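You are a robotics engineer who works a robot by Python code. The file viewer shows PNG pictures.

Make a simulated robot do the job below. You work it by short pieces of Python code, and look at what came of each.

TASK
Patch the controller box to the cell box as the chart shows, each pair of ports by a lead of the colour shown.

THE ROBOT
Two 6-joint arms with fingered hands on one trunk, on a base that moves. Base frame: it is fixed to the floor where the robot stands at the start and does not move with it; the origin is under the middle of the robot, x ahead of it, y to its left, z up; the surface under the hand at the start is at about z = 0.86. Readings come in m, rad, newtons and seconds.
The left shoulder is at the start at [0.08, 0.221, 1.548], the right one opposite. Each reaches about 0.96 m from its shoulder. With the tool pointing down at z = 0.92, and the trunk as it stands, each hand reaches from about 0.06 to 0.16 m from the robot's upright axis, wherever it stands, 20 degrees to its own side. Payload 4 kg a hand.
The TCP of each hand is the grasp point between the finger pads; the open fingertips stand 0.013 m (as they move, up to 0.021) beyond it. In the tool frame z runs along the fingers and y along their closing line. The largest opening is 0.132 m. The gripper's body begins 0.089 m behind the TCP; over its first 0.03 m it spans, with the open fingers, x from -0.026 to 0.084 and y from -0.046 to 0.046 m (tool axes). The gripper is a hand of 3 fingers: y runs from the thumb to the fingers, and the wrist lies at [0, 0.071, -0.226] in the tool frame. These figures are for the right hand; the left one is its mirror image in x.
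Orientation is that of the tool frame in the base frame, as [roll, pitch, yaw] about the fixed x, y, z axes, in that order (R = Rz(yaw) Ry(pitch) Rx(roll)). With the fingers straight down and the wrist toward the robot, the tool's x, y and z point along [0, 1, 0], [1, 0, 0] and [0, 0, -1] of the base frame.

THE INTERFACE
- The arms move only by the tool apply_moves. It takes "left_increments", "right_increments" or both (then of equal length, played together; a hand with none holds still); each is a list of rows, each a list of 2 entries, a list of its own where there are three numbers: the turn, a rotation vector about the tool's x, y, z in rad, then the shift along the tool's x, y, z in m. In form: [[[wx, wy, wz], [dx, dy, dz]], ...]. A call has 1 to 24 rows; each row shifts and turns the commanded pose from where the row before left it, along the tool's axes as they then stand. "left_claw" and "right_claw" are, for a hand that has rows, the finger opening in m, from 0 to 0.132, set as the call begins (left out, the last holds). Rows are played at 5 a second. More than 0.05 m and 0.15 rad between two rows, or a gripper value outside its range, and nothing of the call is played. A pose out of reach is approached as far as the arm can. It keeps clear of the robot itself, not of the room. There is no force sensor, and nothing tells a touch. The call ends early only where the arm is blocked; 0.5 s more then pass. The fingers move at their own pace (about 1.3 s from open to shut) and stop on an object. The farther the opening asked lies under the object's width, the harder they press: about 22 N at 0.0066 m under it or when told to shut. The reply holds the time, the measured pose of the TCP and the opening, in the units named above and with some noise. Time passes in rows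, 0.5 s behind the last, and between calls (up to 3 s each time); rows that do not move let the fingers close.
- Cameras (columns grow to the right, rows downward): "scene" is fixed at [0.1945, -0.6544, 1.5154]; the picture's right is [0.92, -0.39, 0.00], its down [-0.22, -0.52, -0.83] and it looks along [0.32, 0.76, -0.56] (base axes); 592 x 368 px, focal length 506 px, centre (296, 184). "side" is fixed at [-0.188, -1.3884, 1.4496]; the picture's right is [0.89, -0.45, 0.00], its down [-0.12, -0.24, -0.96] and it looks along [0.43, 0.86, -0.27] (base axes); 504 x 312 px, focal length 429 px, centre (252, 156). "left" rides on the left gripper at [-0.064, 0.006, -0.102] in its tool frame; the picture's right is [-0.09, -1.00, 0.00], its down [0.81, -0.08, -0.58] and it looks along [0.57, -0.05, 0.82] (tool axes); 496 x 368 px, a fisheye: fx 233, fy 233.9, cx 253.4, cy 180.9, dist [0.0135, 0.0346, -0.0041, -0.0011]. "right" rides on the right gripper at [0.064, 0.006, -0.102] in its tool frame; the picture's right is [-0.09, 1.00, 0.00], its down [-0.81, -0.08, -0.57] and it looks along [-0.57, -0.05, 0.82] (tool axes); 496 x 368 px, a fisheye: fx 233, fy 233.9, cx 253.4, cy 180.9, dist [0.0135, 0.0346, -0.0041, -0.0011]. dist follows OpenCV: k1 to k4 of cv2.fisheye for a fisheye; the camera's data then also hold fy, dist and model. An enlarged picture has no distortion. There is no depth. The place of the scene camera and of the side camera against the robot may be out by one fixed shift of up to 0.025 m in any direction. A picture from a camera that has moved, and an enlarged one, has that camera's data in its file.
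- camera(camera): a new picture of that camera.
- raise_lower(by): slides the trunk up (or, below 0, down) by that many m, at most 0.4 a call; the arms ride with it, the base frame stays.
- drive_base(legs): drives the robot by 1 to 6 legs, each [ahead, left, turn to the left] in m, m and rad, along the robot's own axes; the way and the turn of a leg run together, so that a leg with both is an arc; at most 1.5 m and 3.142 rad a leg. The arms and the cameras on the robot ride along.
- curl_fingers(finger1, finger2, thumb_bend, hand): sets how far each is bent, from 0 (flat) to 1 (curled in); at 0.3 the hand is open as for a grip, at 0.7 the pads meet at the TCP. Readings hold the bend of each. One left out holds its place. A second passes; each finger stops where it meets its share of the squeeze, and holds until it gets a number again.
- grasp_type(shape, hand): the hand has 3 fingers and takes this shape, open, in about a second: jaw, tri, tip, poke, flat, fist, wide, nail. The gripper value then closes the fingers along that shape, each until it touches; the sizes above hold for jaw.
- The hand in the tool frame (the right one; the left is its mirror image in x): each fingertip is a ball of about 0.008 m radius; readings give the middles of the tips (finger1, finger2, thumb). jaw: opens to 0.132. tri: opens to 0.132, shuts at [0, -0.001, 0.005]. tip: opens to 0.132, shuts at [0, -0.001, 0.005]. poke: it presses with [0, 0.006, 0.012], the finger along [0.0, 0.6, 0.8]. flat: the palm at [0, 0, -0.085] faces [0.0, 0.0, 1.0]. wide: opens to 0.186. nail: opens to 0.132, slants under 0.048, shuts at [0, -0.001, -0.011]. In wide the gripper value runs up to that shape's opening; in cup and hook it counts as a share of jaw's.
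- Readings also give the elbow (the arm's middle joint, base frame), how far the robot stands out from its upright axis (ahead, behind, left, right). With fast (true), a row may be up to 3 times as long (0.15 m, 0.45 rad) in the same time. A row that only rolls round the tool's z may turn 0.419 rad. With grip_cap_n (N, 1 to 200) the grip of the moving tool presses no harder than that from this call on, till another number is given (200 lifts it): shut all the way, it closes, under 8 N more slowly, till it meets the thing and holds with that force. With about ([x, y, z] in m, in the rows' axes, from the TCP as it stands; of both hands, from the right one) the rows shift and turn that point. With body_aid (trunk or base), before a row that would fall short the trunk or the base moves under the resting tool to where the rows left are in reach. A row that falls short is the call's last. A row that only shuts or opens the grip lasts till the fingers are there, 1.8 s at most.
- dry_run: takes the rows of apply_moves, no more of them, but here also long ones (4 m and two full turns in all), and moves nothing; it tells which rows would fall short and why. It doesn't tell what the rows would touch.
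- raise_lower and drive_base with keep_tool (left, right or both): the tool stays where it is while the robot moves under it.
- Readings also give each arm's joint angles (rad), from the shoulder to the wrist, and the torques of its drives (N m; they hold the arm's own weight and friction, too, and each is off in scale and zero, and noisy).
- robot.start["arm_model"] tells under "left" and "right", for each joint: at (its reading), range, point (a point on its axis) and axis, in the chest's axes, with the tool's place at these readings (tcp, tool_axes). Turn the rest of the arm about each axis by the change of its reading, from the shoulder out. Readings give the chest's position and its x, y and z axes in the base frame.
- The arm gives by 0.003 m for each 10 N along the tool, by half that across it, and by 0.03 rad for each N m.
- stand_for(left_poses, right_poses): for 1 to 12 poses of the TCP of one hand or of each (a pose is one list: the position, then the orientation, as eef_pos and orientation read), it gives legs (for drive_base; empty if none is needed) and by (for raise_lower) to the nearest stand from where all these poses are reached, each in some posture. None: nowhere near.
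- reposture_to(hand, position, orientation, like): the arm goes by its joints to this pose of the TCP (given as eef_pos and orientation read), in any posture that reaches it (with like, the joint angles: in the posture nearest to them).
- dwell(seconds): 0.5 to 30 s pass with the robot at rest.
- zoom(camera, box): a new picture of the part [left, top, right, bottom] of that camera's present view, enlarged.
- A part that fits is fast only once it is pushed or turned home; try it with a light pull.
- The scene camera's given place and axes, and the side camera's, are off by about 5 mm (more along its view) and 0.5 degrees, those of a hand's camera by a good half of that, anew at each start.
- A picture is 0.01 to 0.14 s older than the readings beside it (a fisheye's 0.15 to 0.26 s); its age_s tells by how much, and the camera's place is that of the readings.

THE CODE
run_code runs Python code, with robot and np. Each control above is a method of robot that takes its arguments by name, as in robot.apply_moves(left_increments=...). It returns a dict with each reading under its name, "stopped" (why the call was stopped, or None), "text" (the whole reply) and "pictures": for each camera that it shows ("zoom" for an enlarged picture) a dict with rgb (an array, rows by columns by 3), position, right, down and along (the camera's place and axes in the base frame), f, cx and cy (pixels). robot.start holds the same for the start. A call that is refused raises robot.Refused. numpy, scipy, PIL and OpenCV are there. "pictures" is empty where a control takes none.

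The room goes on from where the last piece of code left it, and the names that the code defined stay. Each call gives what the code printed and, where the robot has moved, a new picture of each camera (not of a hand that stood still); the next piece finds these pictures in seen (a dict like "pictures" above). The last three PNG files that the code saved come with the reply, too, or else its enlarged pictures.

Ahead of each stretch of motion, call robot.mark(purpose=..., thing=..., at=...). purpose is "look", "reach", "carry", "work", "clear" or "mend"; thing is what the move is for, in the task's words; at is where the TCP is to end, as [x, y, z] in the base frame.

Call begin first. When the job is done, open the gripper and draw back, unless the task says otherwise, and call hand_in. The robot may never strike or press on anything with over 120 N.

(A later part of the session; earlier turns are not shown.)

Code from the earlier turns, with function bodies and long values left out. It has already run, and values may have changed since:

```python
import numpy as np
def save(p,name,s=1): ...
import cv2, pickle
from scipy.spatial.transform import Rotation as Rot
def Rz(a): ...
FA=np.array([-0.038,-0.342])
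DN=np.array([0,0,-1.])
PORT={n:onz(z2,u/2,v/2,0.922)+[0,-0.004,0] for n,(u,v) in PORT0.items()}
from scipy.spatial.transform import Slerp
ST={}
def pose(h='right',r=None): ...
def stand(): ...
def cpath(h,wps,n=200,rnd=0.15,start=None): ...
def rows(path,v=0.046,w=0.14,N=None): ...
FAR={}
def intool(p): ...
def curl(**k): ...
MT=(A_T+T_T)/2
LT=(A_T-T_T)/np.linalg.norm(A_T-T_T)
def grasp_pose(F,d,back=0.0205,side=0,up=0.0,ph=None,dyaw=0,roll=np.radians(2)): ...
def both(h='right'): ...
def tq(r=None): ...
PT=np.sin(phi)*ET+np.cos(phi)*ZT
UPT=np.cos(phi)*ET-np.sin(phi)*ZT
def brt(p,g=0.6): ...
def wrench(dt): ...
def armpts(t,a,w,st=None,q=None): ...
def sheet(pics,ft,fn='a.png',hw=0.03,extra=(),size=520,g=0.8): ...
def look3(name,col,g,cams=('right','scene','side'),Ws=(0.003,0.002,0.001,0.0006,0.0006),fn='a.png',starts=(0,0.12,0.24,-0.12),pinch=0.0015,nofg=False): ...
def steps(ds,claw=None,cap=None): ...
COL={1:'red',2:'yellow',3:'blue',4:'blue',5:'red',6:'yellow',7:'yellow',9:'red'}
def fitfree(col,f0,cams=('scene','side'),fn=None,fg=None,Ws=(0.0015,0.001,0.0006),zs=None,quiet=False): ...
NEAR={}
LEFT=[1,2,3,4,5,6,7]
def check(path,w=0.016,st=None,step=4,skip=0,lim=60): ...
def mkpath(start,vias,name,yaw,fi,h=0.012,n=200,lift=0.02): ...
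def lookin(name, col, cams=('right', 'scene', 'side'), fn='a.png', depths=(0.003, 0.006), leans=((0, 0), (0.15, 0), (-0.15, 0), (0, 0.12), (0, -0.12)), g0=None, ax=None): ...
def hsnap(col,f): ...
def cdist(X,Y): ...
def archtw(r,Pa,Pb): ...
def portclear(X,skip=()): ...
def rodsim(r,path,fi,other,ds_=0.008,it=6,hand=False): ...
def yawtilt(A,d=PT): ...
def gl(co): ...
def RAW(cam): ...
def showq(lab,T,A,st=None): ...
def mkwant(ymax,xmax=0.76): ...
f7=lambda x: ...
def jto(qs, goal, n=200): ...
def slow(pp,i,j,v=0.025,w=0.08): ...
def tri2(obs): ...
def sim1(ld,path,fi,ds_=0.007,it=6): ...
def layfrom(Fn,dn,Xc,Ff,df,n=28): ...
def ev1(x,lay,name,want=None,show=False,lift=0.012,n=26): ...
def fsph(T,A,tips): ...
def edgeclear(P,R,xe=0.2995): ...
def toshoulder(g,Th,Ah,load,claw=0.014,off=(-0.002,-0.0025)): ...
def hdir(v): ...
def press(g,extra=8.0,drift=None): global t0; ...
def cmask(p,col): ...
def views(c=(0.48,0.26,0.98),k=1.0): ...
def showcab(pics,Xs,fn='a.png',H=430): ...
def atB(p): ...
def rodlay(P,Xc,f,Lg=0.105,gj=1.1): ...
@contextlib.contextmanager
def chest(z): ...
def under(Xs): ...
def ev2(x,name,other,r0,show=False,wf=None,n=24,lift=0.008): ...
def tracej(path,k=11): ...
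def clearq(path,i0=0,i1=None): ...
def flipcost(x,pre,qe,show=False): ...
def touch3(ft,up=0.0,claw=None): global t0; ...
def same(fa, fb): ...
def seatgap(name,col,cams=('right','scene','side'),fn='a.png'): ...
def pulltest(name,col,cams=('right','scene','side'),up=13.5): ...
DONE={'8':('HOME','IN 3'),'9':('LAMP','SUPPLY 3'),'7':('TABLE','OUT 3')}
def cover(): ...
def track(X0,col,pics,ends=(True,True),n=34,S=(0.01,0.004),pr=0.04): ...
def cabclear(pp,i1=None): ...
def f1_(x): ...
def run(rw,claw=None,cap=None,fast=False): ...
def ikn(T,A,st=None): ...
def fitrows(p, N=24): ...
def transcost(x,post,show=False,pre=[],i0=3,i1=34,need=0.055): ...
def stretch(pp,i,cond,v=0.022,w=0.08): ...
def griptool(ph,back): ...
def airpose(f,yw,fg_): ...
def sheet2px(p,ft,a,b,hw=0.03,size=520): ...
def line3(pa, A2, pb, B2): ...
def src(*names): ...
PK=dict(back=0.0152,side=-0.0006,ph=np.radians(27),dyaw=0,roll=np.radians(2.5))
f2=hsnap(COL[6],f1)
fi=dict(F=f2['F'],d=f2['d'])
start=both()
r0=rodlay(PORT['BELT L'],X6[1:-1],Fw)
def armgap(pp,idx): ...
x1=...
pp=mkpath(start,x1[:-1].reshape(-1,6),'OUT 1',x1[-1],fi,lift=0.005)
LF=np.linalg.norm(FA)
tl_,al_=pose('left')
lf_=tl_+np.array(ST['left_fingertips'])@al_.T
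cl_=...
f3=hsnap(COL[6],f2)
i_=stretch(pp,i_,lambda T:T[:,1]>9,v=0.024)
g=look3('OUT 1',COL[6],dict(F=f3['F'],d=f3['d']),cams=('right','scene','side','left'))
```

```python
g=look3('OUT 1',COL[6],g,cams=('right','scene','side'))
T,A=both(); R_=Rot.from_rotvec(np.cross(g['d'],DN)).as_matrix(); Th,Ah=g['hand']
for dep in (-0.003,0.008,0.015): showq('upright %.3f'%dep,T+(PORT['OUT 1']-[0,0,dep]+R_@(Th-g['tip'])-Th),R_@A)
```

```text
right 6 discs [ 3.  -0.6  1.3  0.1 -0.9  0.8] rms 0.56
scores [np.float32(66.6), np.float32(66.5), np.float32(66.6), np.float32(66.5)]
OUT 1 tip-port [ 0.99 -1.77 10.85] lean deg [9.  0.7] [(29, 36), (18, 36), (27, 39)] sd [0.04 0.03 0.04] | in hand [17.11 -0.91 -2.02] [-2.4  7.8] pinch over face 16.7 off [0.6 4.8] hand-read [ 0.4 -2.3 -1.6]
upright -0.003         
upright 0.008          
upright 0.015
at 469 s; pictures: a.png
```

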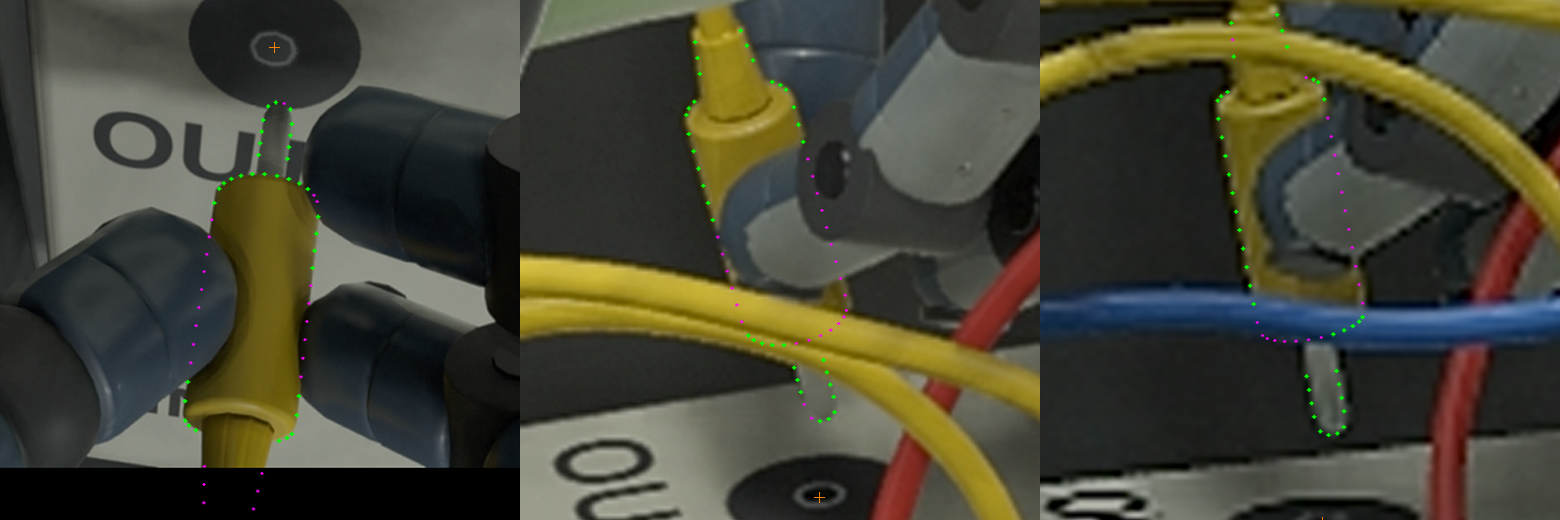

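```python
def entpose(g,name,h,rot=1.0,dyaw=0):
    T,A=both(); R=Rz(np.radians(dyaw))@Rot.from_rotvec(np.cross(g['d'],DN)*rot).as_matrix(); Th,Ah=g['hand']
    return T+(PORT[name]+[0,0,h]+R@(Th-g['tip'])-Th),R@A
for rot in (1,0.7,0.5):
    for dy in (0,-5,-10,-15):
        showq('rot %.1f dyaw %d'%(rot,dy),*entpose(g,'OUT 1',-0.008,rot,dy))
```

```text
rot 1.0 dyaw 0         
rot 1.0 dyaw -5        F [-0.67  1.04  0.29 -2.11  1.34 -1.04] m-0.06 b0.37  N [-0.67  1.04  0.29  1.03 -1.34  2.1 ] m-0.06 b0.37
rot 1.0 dyaw -10       F [-0.67  0.89  0.6  -2.13  1.35 -0.86] m0.25 b0.35  N [-0.67  0.89  0.6   1.01 -1.35  2.28] m0.25 b0.35
rot 1.0 dyaw -15       F [-0.66  0.8   0.76 -2.16  1.32 -0.75] m0.41 b0.33  N [-0.66  0.8   0.76  0.98 -1.32  2.39] m0.41 b0.33
rot 0.7 dyaw 0         
rot 0.7 dyaw -5        F [-0.68  0.92  0.55 -2.16  1.38 -0.94] m0.20 b0.35  N [-0.68  0.92  0.55  0.99 -1.38  2.2 ] m0.20 b0.35
rot 0.7 dyaw -10       F [-0.68  0.84  0.71 -2.17  1.35 -0.83] m0.36 b0.34  N [-0.68  0.84  0.71  0.97 -1.35  2.32] m0.36 b0.34
rot 0.7 dyaw -15       F [-0.68  0.77  0.84 -2.2   1.32 -0.73] m0.49 b0.32  N [-0.68  0.77  0.84  0.94 -1.32  2.42] m0.49 b0.32
rot 0.5 dyaw 0         F [-0.69  0.99  0.43 -2.17  1.4  -1.05] m0.08 b0.36  N [-0.69  0.99  0.43  0.98 -1.4   2.09] m0.08 b0.36
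rot 0.5 dyaw -5        F [-0.69  0.88  0.64 -2.18  1.39 -0.91] m0.29 b0.34  N [-0.69  0.88  0.64  0.96 -1.39  2.23] m0.29 b0.34
rot 0.5 dyaw -10       F [-0.69  0.81  0.78 -2.2   1.36 -0.81] m0.43 b0.33  N [-0.69  0.81  0.78  0.94 -1.36  2.33] m0.43 b0.33
rot 0.5 dyaw -15       F [-0.68  0.75  0.89 -2.23  1.32 -0.72] m0.54 b0.32  N [-0.68  0.75  0.89  0.92 -1.32  2.43] m0.54 b0.32
at 469 s; pictures: none, as the robot has not moved
```

```python
def enter2(g,name,depth=0.007,rot=1.0,dyaw=0,h1=0.003,step=0.0027,n1=3):
    T2,A2=entpose(g,name,h1,rot,dyaw); rw=rows(cpath('right',[(T2,A2)],start=both()),N=n1)+[[[0,0,0],(A2.T@[0,0,-0.0015]).tolist()]]
    rest=h1-0.0015+depth; n=int(np.ceil(rest/step)); return run(rw+[[[0,0,0],(A2.T@np.array([0,0,-rest/n])).tolist()]]*n)
robot.mark(purpose='work',thing='yellow lead: plug into OUT 1',at=entpose(g,'OUT 1',-0.007,0.35,-4)[0].tolist())
t0=tq(); enter2(g,'OUT 1',0.007,0.35,-4); w=wrench(tq()-t0); print(w.round(1))
g1=lookin('OUT 1',COL[6])
```

```text
[ 0.1 -0.9  2.6]
right 4 discs [ 2.1 -0.7 -0.5 -0.6 -2.9  1.6] rms 0.43
OUT 1 gap 10.3 lean [8.1 1.4] [(26, 36), (18, 30), (34, 43)] score 92 pinch over face 13.7 off [1.  5.4] tips [[-0.2, 12.4, -1.6], [-0.8, -11.1, 2.0]] [0.66, 0.68, 0.68]
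at 471 s; pictures: scene, right, side, a.png
```

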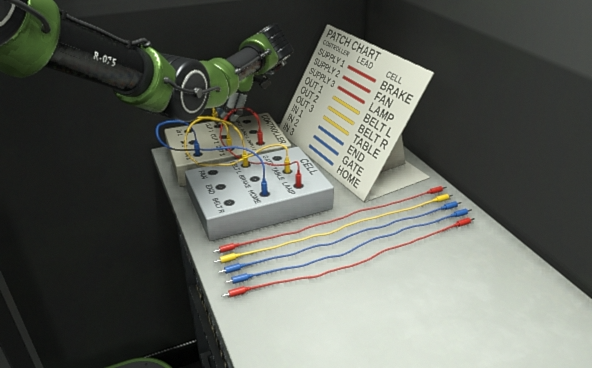

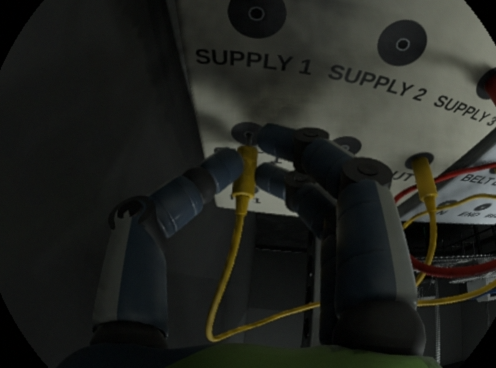

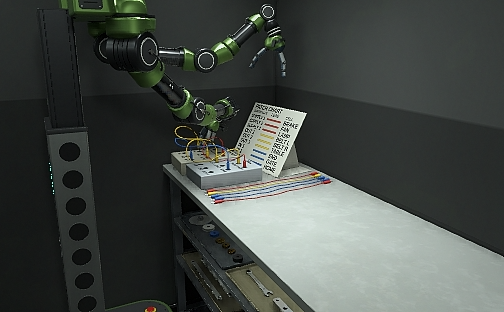

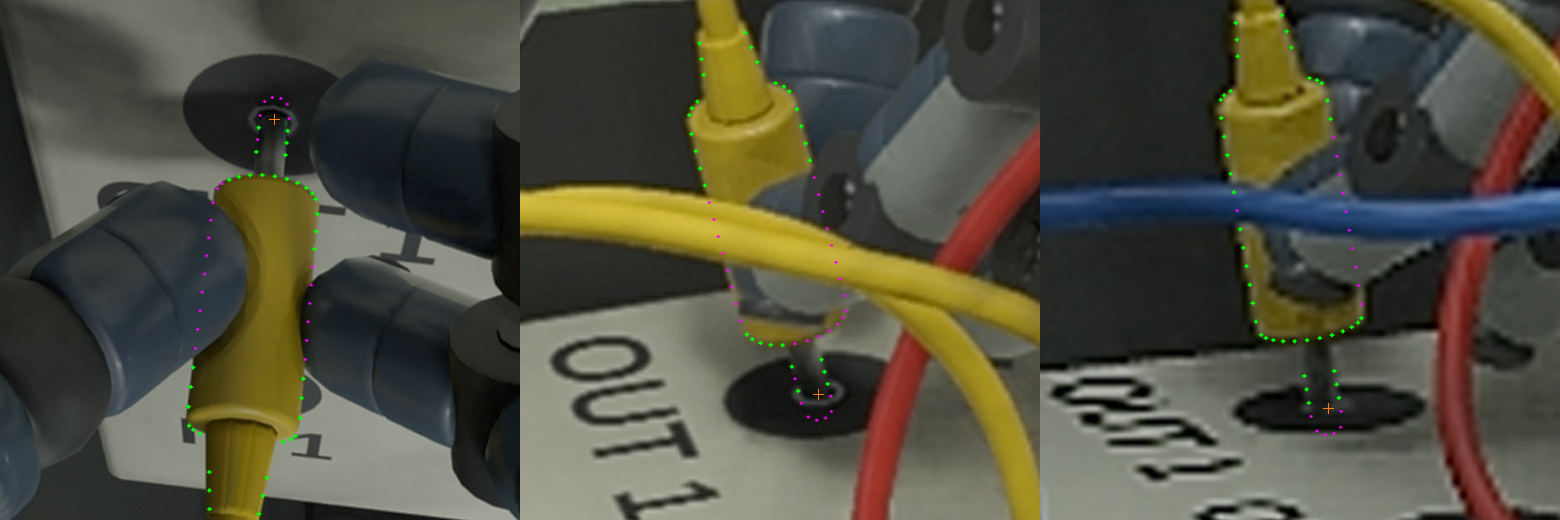

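```python
def uprightin(g,name,rot=0.8,dyaw=0,up=0.0006,n=3,down=()):
    T,A=both(); Th,Ah=g['hand']; R=Rz(np.radians(dyaw))@Rot.from_rotvec(np.cross(g['d'],DN)*rot).as_matrix(); c=PORT[name]-[0,0,0.001]
    T2=T+(c+R@(Th-c)-Th)+[0,0,up]; A2=R@A; showq('end',T2-[0,0,0.004],A2)
    return rows(cpath('right',[(T2,A2)],start=(T,A)),N=n)+[[[0,0,0],(A2.T@[0,0,-z_]).tolist()] for z_ in down]
rw=uprightin(g1,'OUT 1',0.8,-8,down=(0.0012,0.0012)); d=robot.dry_run(right_increments=rw); assert 'every row is in reach' in d['text']
run(rw); print(wrench(tq()-t0).round(1)); g1=lookin('OUT 1',COL[6])
```

```text
end                    F [-0.67  0.87  0.63 -2.15  1.34 -0.82] m0.28 b0.34  N [-0.67  0.87  0.63  1.   -1.34  2.33] m0.28 b0.34
[ 0.6 -1.   2.3]
right 6 discs [ 2.6 -1.2  0.2 -1.6 -2.3  2.7] rms 0.65
OUT 1 gap 10.1 lean [ 6.9 -2. ] [(28, 37), (11, 20), (30, 41)] score 82 pinch over face 11.4 off [1.4 7. ] tips [[-0.2, 12.4, -1.6], [-0.8, -11.1, 2.0]] [0.66, 0.69, 0.68]
at 473 s; pictures: scene, right, side, a.png
```

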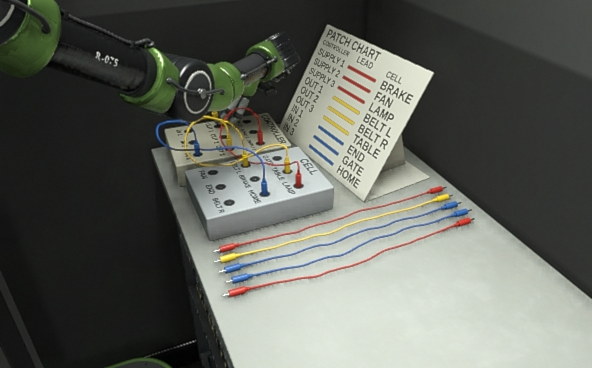

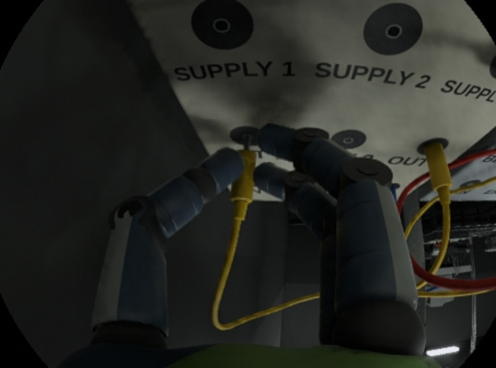

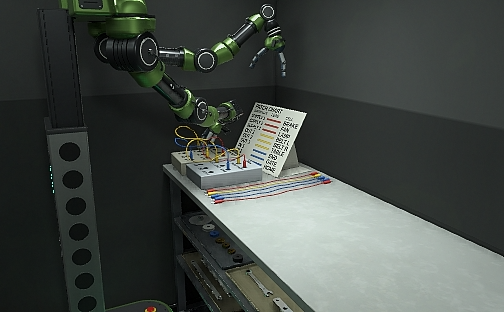

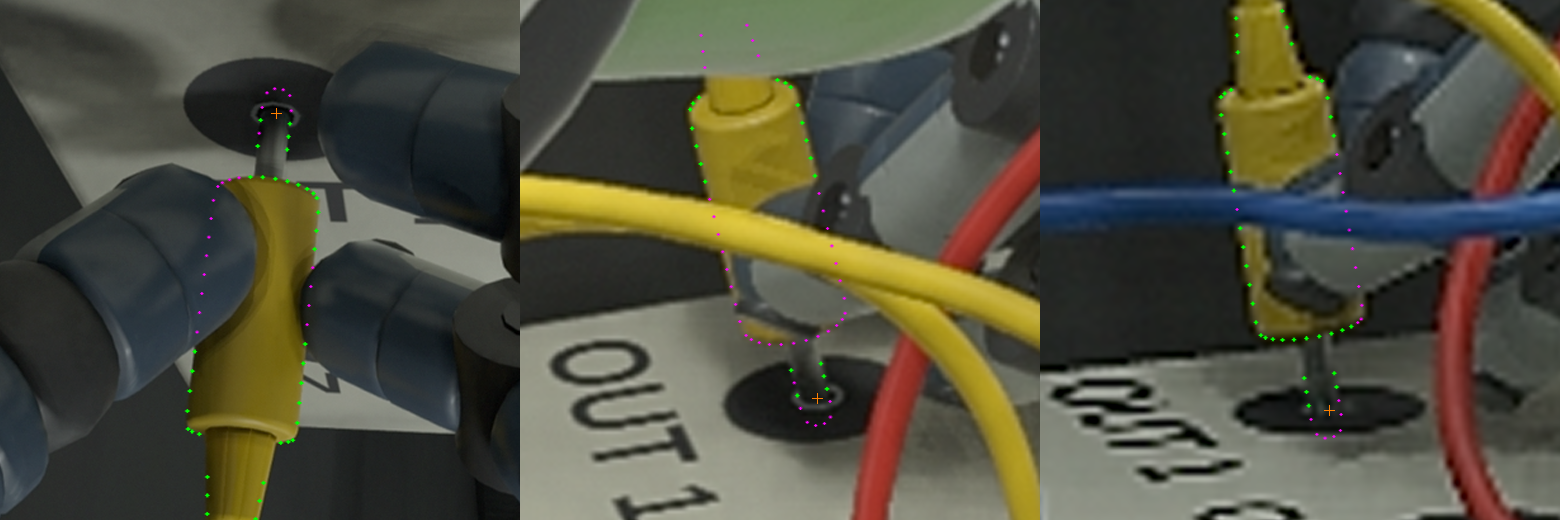

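```python
def toshoulder2(g,load,A2,claw=0.014,off=(-0.002,-0.0025),h=0.035,n=3):
    T,A=both(); Th,Ah=g['hand']; Ae=A2@A.T@Ah
    tgt=g['F']-h*g['d']+Ae@(off[0]*LT+off[1]*UPT); T2=T+(tgt-Ae@(MT+0.0003*PT-0.0005*UPT)-Th)+[0,0,0.00035*load]; print('shift',((T2-T)*1e3).round(1))
    T1=T+[0,0,0.0004*load]; mid=T1+(T2-T1)*[0.3,0.3,0.5]; Am=Slerp([0,1],Rot.from_matrix([A,A2]))(0.5).as_matrix(); o=[]; ps=[(T,A),(T1,A),(mid,Am),(T2,A2)]
    for (ta,aa),(tb,ab) in zip(ps[:-1],ps[1:]): o.append([Rot.from_matrix(aa.T@ab).as_rotvec().tolist(),(aa.T@(tb-ta)).tolist()])
    return run(o,claw=claw,cap=9)
T,A=both(); A2=Rot.from_rotvec(np.cross(A@PT,DN)).as_matrix()@A; print(np.degrees((A@PT)[:2]))
toshoulder2(g1,2.3,A2,off=(-0.002,-0.003))
g2=lookin('OUT 1',COL[6])
```

```text
[-8.85    0.2035]
shift [-10.1   7.6  25.3]
right 6 discs [ 3.6 -0.1  0.7  2.3 -0.1  0.8] rms 0.34
OUT 1 gap 10.6 lean [ 2.3 -6.4] [(37, 44), (18, 23), (25, 30)] score 81 pinch over face 35.8 off [ 4.9 -4.3] tips [[-0.2, 17.1, 1.4], [-1.0, -16.8, -0.9]] [0.66, 0.66, 0.65]
at 475 s; pictures: scene, right, side, a.png
```

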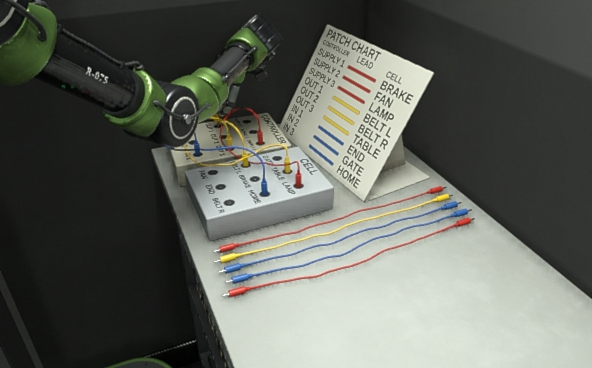

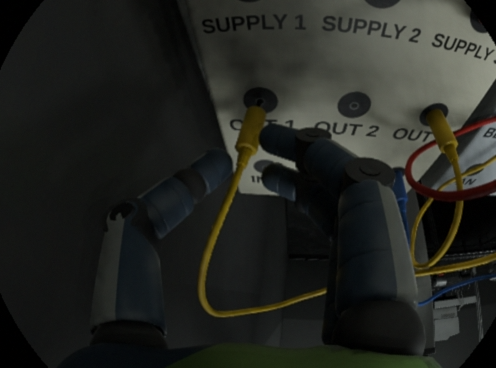

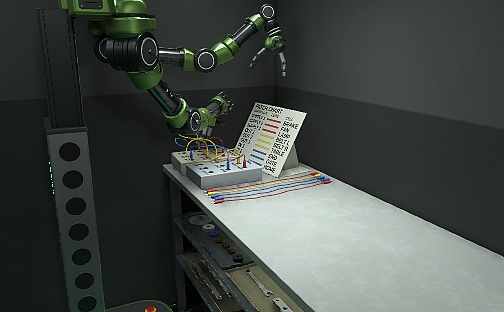

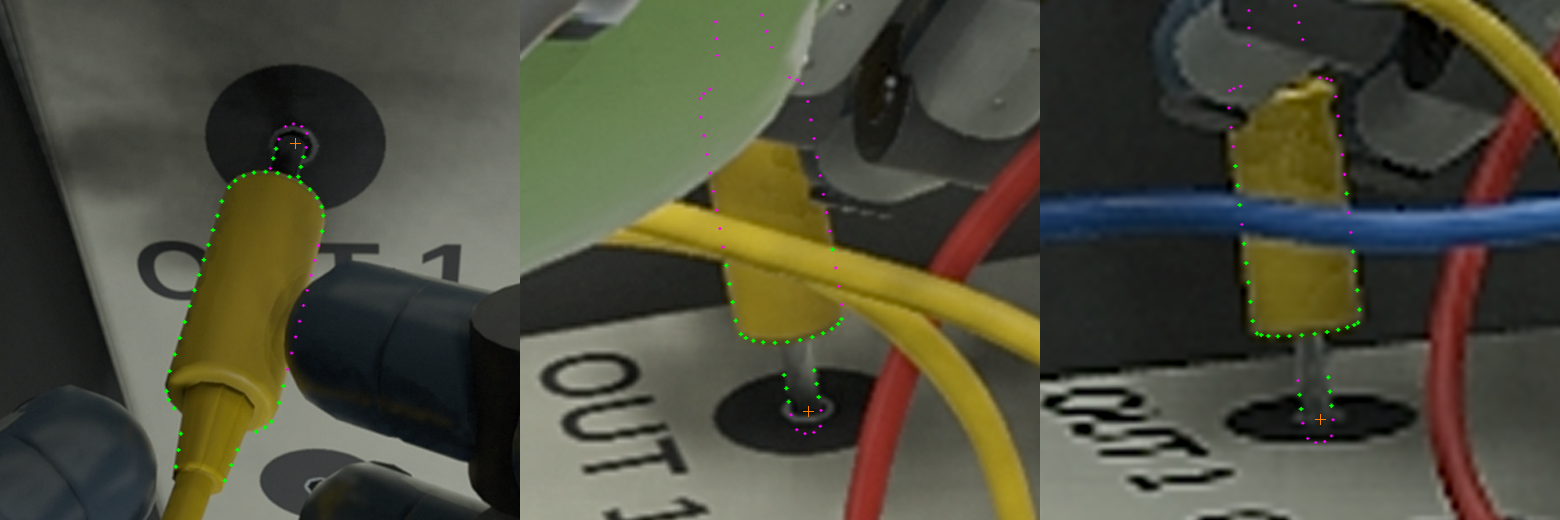

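```python
d_=-5.0*hdir(LT)+2.6*hdir(UPT); print(hdir(LT),hdir(UPT)); steps([(d_[0]*0.6,d_[1]*0.6,0),(d_[0]*0.4,d_[1]*0.4,-0.5)])
g2=lookin('OUT 1',COL[6])
```

```text
[-0.4543 -0.8909  0.    ] [ 0.8909 -0.4543  0.    ]
right 5 discs [ 2.6 -1.6  1.6  1.2 -0.3  2.6] rms 0.21
OUT 1 gap 10.6 lean [ 2.3 -6.5] [(32, 41), (22, 29), (28, 35)] score 87 pinch over face 35.3 off [-1.6 -2. ] tips [[-0.2, 17.1, 1.4], [-1.0, -16.8, -0.9]] [0.66, 0.66, 0.65]
at 476 s; pictures: scene, right, side, a.png
```

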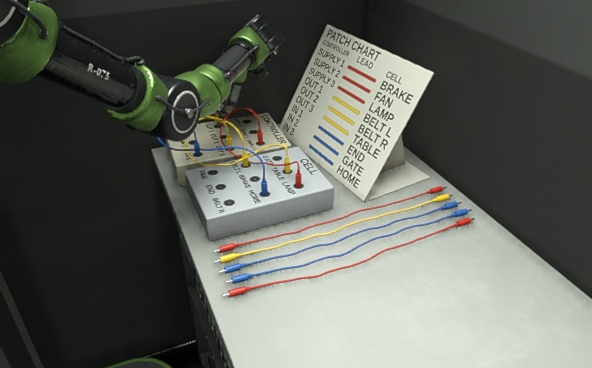

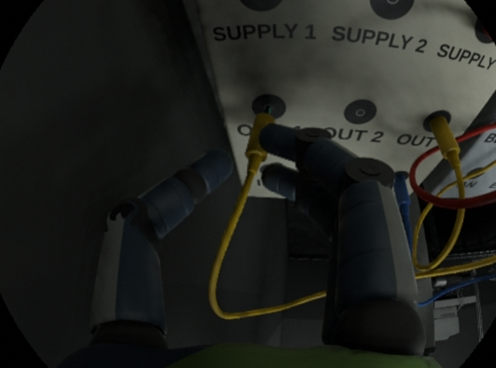

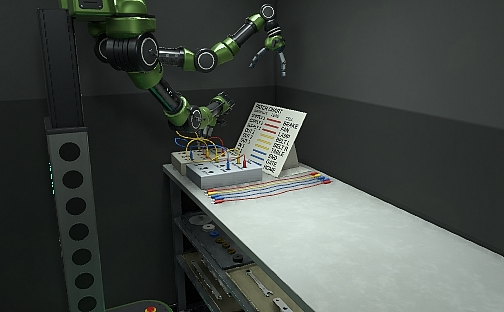

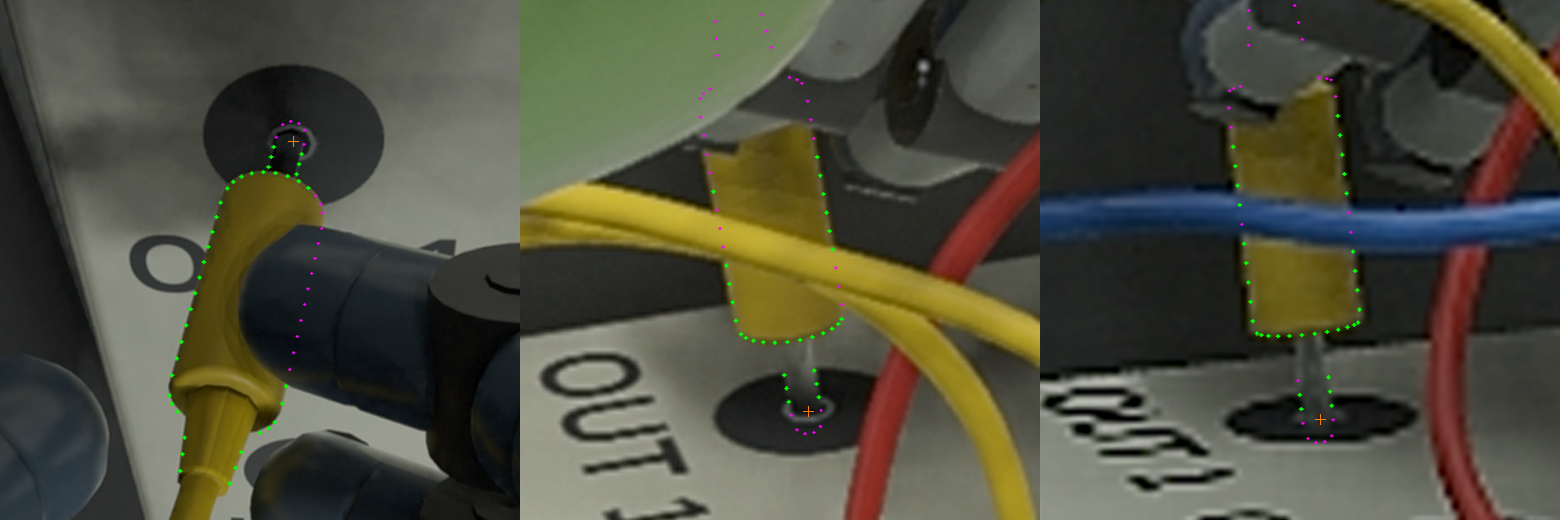

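```python
curl(finger2=0.705,thumb_bend=0.725)
g2=lookin('OUT 1',COL[6]); e_=(PORT['OUT 1']-(g2['F']-0.035*g2['d']))*1e3; print(e_[:2].round(1), e_@hdir(LT), e_@hdir(UPT))
```

```text
bend [0.66, 0.68, 0.71] tips rel [[9.56, 6.35, 20.65], [1.48, 12.55, -1.51], [0.82, -7.13, 3.42]] w 0.009
right 5 discs [ 2.1 -2.3  1.2  1.4 -0.5  2.2] rms 0.14
OUT 1 gap 10.6 lean [ 1.9 -5.9] [(28, 29), (23, 31), (31, 36)] score 77 pinch over face 33.4 off [ 0.2 -1.7] tips [[1.5, 12.6, -1.5], [0.8, -7.1, 3.4]] [0.66, 0.68, 0.71]
[ 1.7 -5.2] 3.841123232112602 3.8790482369899566
at 477 s; pictures: scene, right, side, a.png
```

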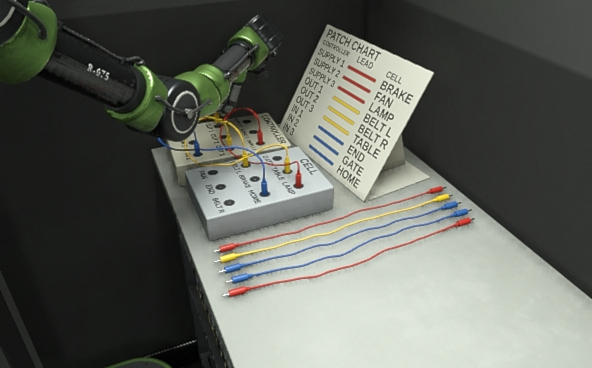

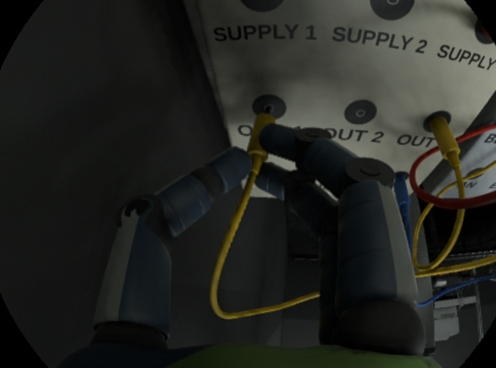

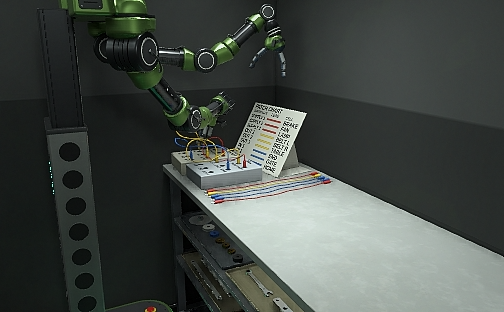

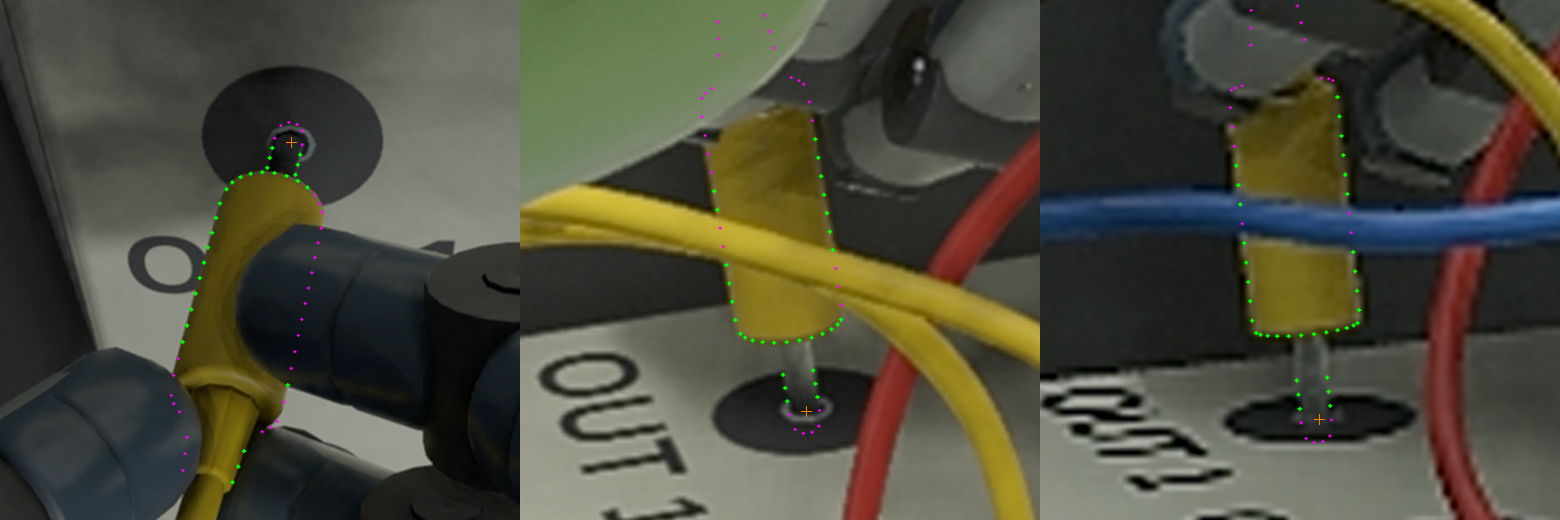

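```python
t0=tq(); dr=e_+0.5*hdir(UPT); steps([(dr[0]*0.4,dr[1]*0.4,-0.3),(dr[0]*0.4,dr[1]*0.4,-0.7),(dr[0]*0.2,dr[1]*0.2,-2),(0,0,-2)]); print(wrench(tq()-t0).round(1))
g2=lookin('OUT 1',COL[6]); e_=(PORT['OUT 1']-(g2['F']-0.035*g2['d']))*1e3; print(e_[:2].round(1), e_@hdir(LT), e_@hdir(UPT))
```

```text
[-0.3 -0.3  1.8]
right 6 discs [ 4.   0.2  0.7 -1.6 -2.   0.5] rms 0.34
OUT 1 gap 7.2 lean [-2.4  0.9] [(19, 25), (11, 25), (31, 32)] score 76 pinch over face 33.9 off [-0.1 -1.5] tips [[1.0, 11.4, -1.6], [0.8, -7.1, 3.4]] [0.66, 0.69, 0.71]
[-1.6  0.5] 0.27299227587281044 -1.7092655940191839
at 478 s; pictures: scene, right, side, a.png
```

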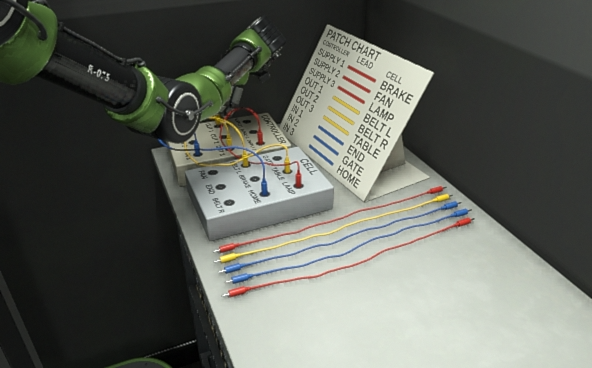

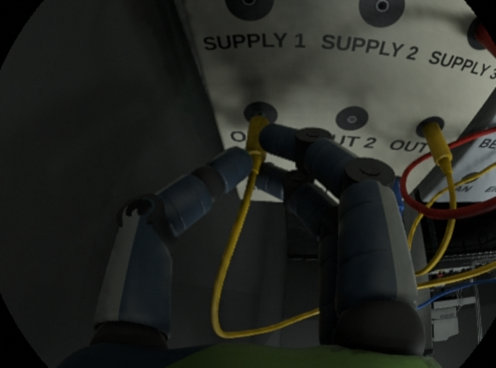

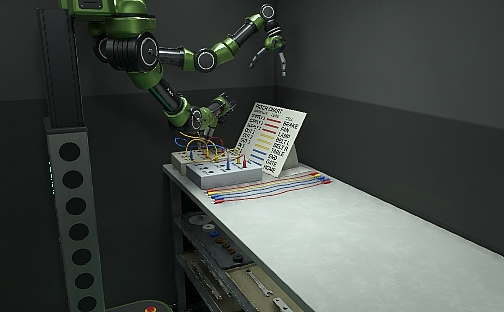

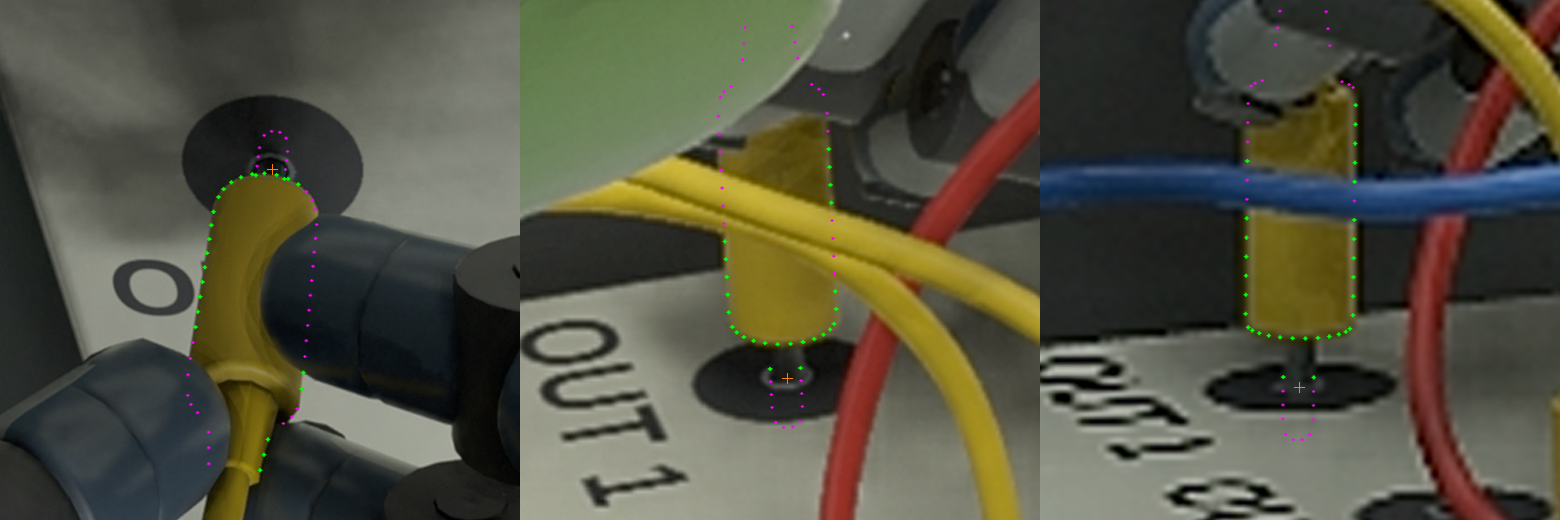

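```python
g2['P']=PORT['OUT 1']; tb_=t0; press(g2,extra=6.5); t0=tb_; print(wrench(tq()-t0).round(1)); s_=seatgap('OUT 1',COL[6])
```

```text
drift [-0.6 -0.   0. ] force [-1.5 -1.2  7.3] [0.66, 0.7, 0.73] [[-1.7, 11.4, -1.4], [-0.9, -8.8, 3.8]]
[-1.7 -1.4  9.1]
right 4 discs [ 3.4 -0.7  0.4 -0.7 -2.5  1. ] rms 0.21
OUT 1 gap -0.6 lean [-0.8 -0.3] [(12, 12), (12, 16), (22, 22)]
at 480 s; pictures: scene, right, side, a.png
```

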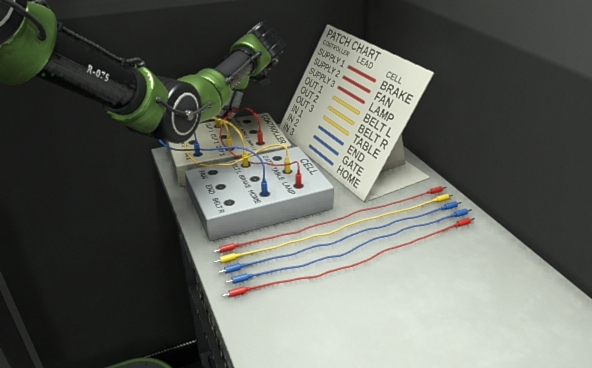

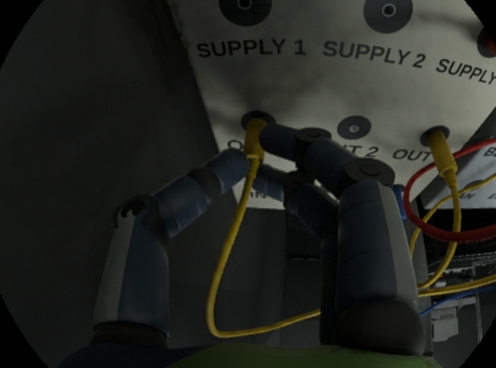

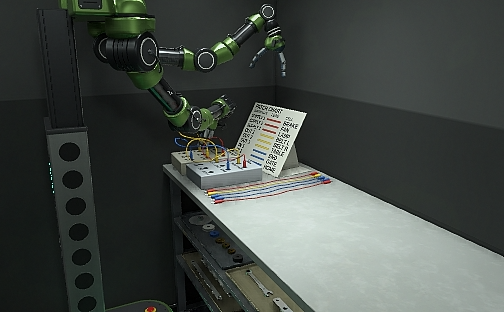

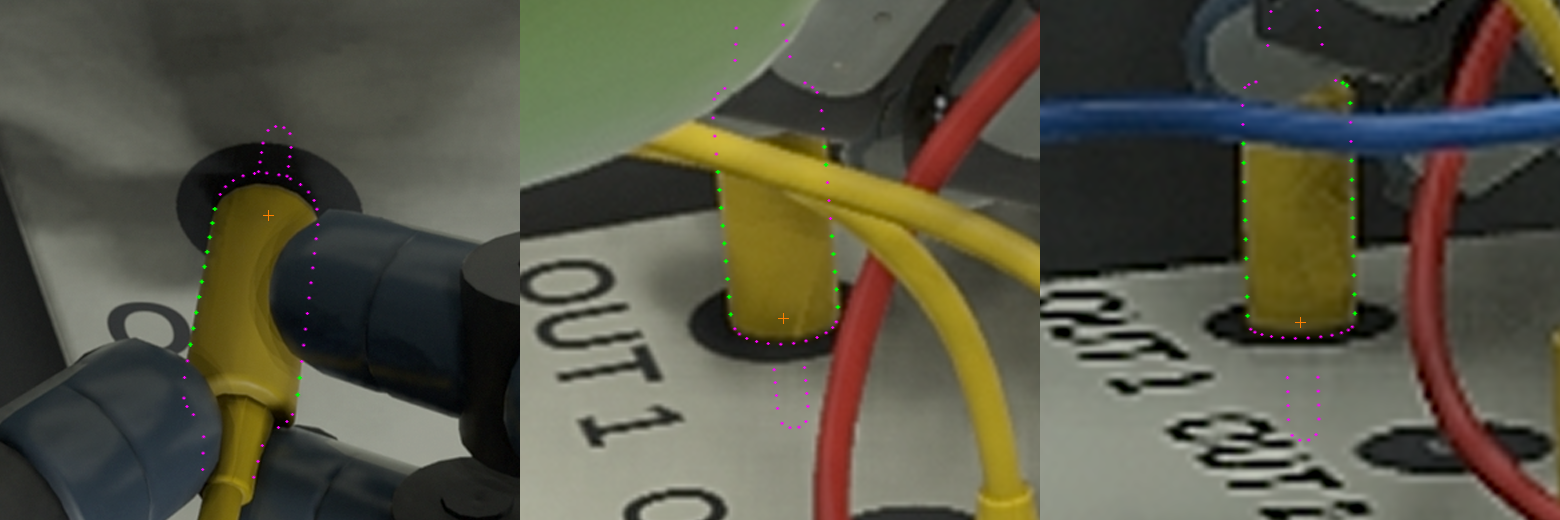

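```python
s_=pulltest('OUT 1',COL[6],up=12.5)
```

```text
pull [-0.4  0.9 -1.8] [0.66, 0.68, 0.72] [[-0.3, 12.1, -1.6], [0.4, -7.7, 2.6]]
right 5 discs [ 3.4 -1.8  2.  -0.8 -1.7  1.2] rms 0.33
OUT 1 gap -0.4 lean [-1.1  1.2] [(15, 21), (15, 24), (24, 28)]
at 481 s; pictures: scene, right, side, a.png
```

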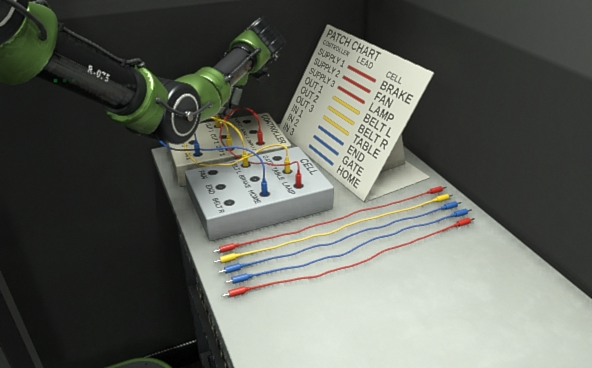

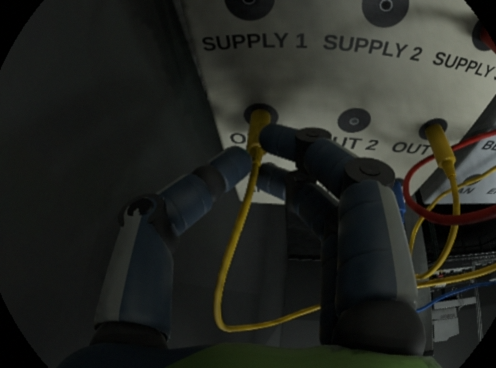

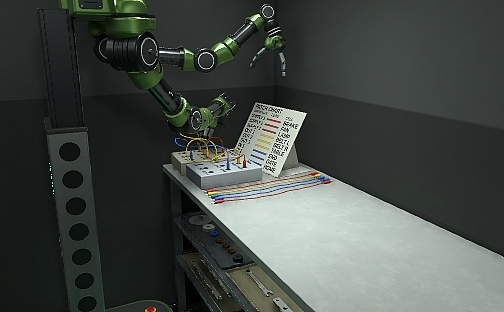

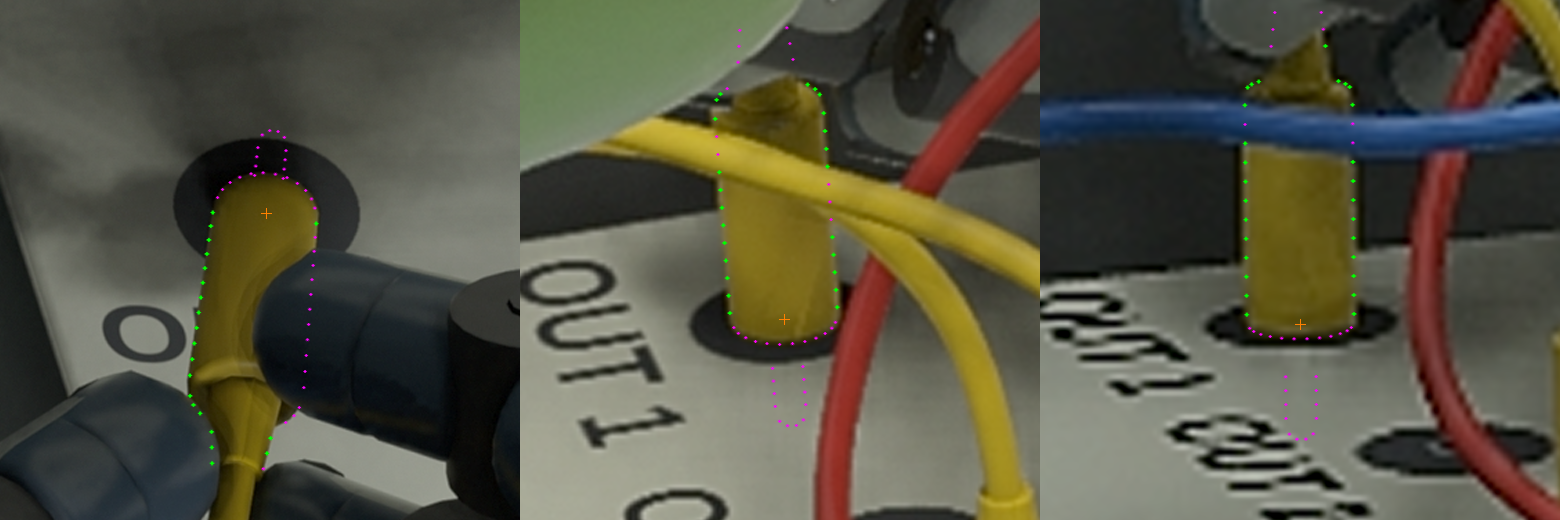

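```python
print(DONE, LEFT if 'LEFT' in globals() else None)
DONE['6']=('BELT L','OUT 1'); 
try: LEFT.remove(6)
except Exception as e: print(e)
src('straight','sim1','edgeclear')
NEAR[5]=fitfree(COL[5],NEAR[5],fn='a.png'); FAR[5]=fitfree(COL[5],FAR[5]); NEAR[4]=fitfree(COL[4],NEAR[4]); FAR[4]=fitfree(COL[4],FAR[4])
T,A=both(); ret=[(T-0.045*A[:,2]+[0,0,0.002],A)]; pr=cpath('right',ret,start=(T,A)); print(check(pr,w=0.02))
PKN=dict(back=0.0155,side=0.0022,ph=np.radians(27),dyaw=np.radians(-3),roll=np.radians(2.3)); PKF=dict(PK)
Tg,Ag=grasp_pose(NEAR[5]['F'],NEAR[5]['d'],**PKN)
for z in (1.5,1.527,1.55,1.58):
    with chest(z): showq('pick %.3f'%z,Tg,Ag); showq('hover',Tg+[0,0,0.03],Ag)
```

```text
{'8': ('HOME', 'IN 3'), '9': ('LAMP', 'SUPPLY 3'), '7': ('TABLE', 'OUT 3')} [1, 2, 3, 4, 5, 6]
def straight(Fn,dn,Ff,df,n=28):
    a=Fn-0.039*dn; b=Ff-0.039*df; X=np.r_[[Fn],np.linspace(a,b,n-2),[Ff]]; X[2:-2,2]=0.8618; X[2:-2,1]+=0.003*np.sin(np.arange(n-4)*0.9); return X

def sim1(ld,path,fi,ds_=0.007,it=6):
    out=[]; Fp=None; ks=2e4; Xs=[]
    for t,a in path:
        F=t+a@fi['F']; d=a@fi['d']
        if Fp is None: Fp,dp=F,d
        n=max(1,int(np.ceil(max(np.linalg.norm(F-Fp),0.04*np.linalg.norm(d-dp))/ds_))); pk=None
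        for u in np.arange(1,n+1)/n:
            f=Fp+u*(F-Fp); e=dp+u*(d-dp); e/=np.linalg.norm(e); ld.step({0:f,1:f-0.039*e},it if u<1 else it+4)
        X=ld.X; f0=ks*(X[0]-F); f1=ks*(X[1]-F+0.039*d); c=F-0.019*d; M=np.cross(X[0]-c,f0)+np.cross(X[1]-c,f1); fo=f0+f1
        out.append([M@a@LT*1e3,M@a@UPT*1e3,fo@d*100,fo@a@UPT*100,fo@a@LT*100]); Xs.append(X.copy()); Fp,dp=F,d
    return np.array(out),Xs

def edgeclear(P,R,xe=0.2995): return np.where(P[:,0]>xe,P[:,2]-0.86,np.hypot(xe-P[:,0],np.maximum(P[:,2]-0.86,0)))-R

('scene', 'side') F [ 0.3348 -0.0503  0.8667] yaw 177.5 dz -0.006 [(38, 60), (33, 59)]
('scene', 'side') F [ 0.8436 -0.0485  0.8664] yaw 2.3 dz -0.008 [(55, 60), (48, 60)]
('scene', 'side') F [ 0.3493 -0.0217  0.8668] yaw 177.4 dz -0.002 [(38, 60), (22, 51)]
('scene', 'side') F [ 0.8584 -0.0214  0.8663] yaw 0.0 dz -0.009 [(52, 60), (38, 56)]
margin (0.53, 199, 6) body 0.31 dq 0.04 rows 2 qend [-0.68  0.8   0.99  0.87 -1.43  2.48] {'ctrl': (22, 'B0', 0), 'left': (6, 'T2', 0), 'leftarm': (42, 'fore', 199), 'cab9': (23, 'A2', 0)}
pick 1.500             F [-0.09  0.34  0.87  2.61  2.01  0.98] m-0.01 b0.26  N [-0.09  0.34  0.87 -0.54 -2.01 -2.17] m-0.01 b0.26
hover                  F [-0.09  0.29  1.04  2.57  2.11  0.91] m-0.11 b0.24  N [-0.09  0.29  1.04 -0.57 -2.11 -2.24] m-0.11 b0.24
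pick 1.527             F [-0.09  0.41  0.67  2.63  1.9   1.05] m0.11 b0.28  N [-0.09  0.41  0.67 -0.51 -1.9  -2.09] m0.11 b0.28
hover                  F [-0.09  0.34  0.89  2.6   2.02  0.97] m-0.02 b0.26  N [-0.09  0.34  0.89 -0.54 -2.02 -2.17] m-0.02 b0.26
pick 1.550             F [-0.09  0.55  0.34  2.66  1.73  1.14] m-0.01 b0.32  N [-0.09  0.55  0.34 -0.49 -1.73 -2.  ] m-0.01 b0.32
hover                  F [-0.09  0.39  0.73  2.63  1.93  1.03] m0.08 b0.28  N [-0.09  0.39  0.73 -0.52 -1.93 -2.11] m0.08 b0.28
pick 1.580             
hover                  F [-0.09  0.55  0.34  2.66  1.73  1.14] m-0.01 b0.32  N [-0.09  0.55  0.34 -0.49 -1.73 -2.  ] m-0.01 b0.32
at 481 s; pictures: a.png
```

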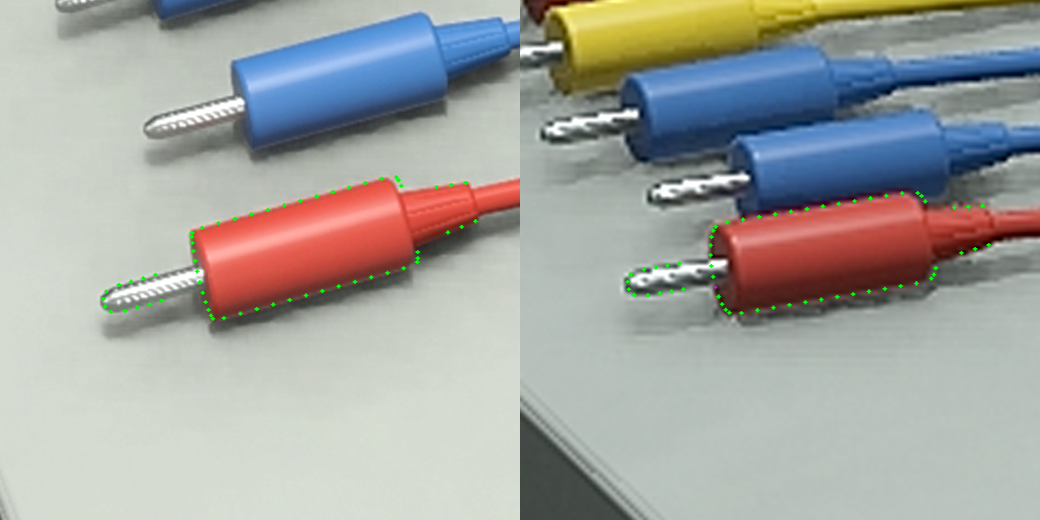

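```python
robot.mark(purpose='clear',thing='yellow lead: plug in OUT 1',at=(ret[-1][0]+[0,0,0.135]).tolist())
run(rows(pr,v=0.02,w=0.1),claw=0.016,cap=10); print(ST['right_eef_pos'])
save(np.hstack([cv2.resize(brt(p,0.7)['rgb'],(690,430)) for p in views((0.46,0.40,1.0),0.8)[::2]]),'a.png')
```

```text
[0.4895, 0.4524, 1.0053]
at 482 s; pictures: scene, right, side, a.png
```

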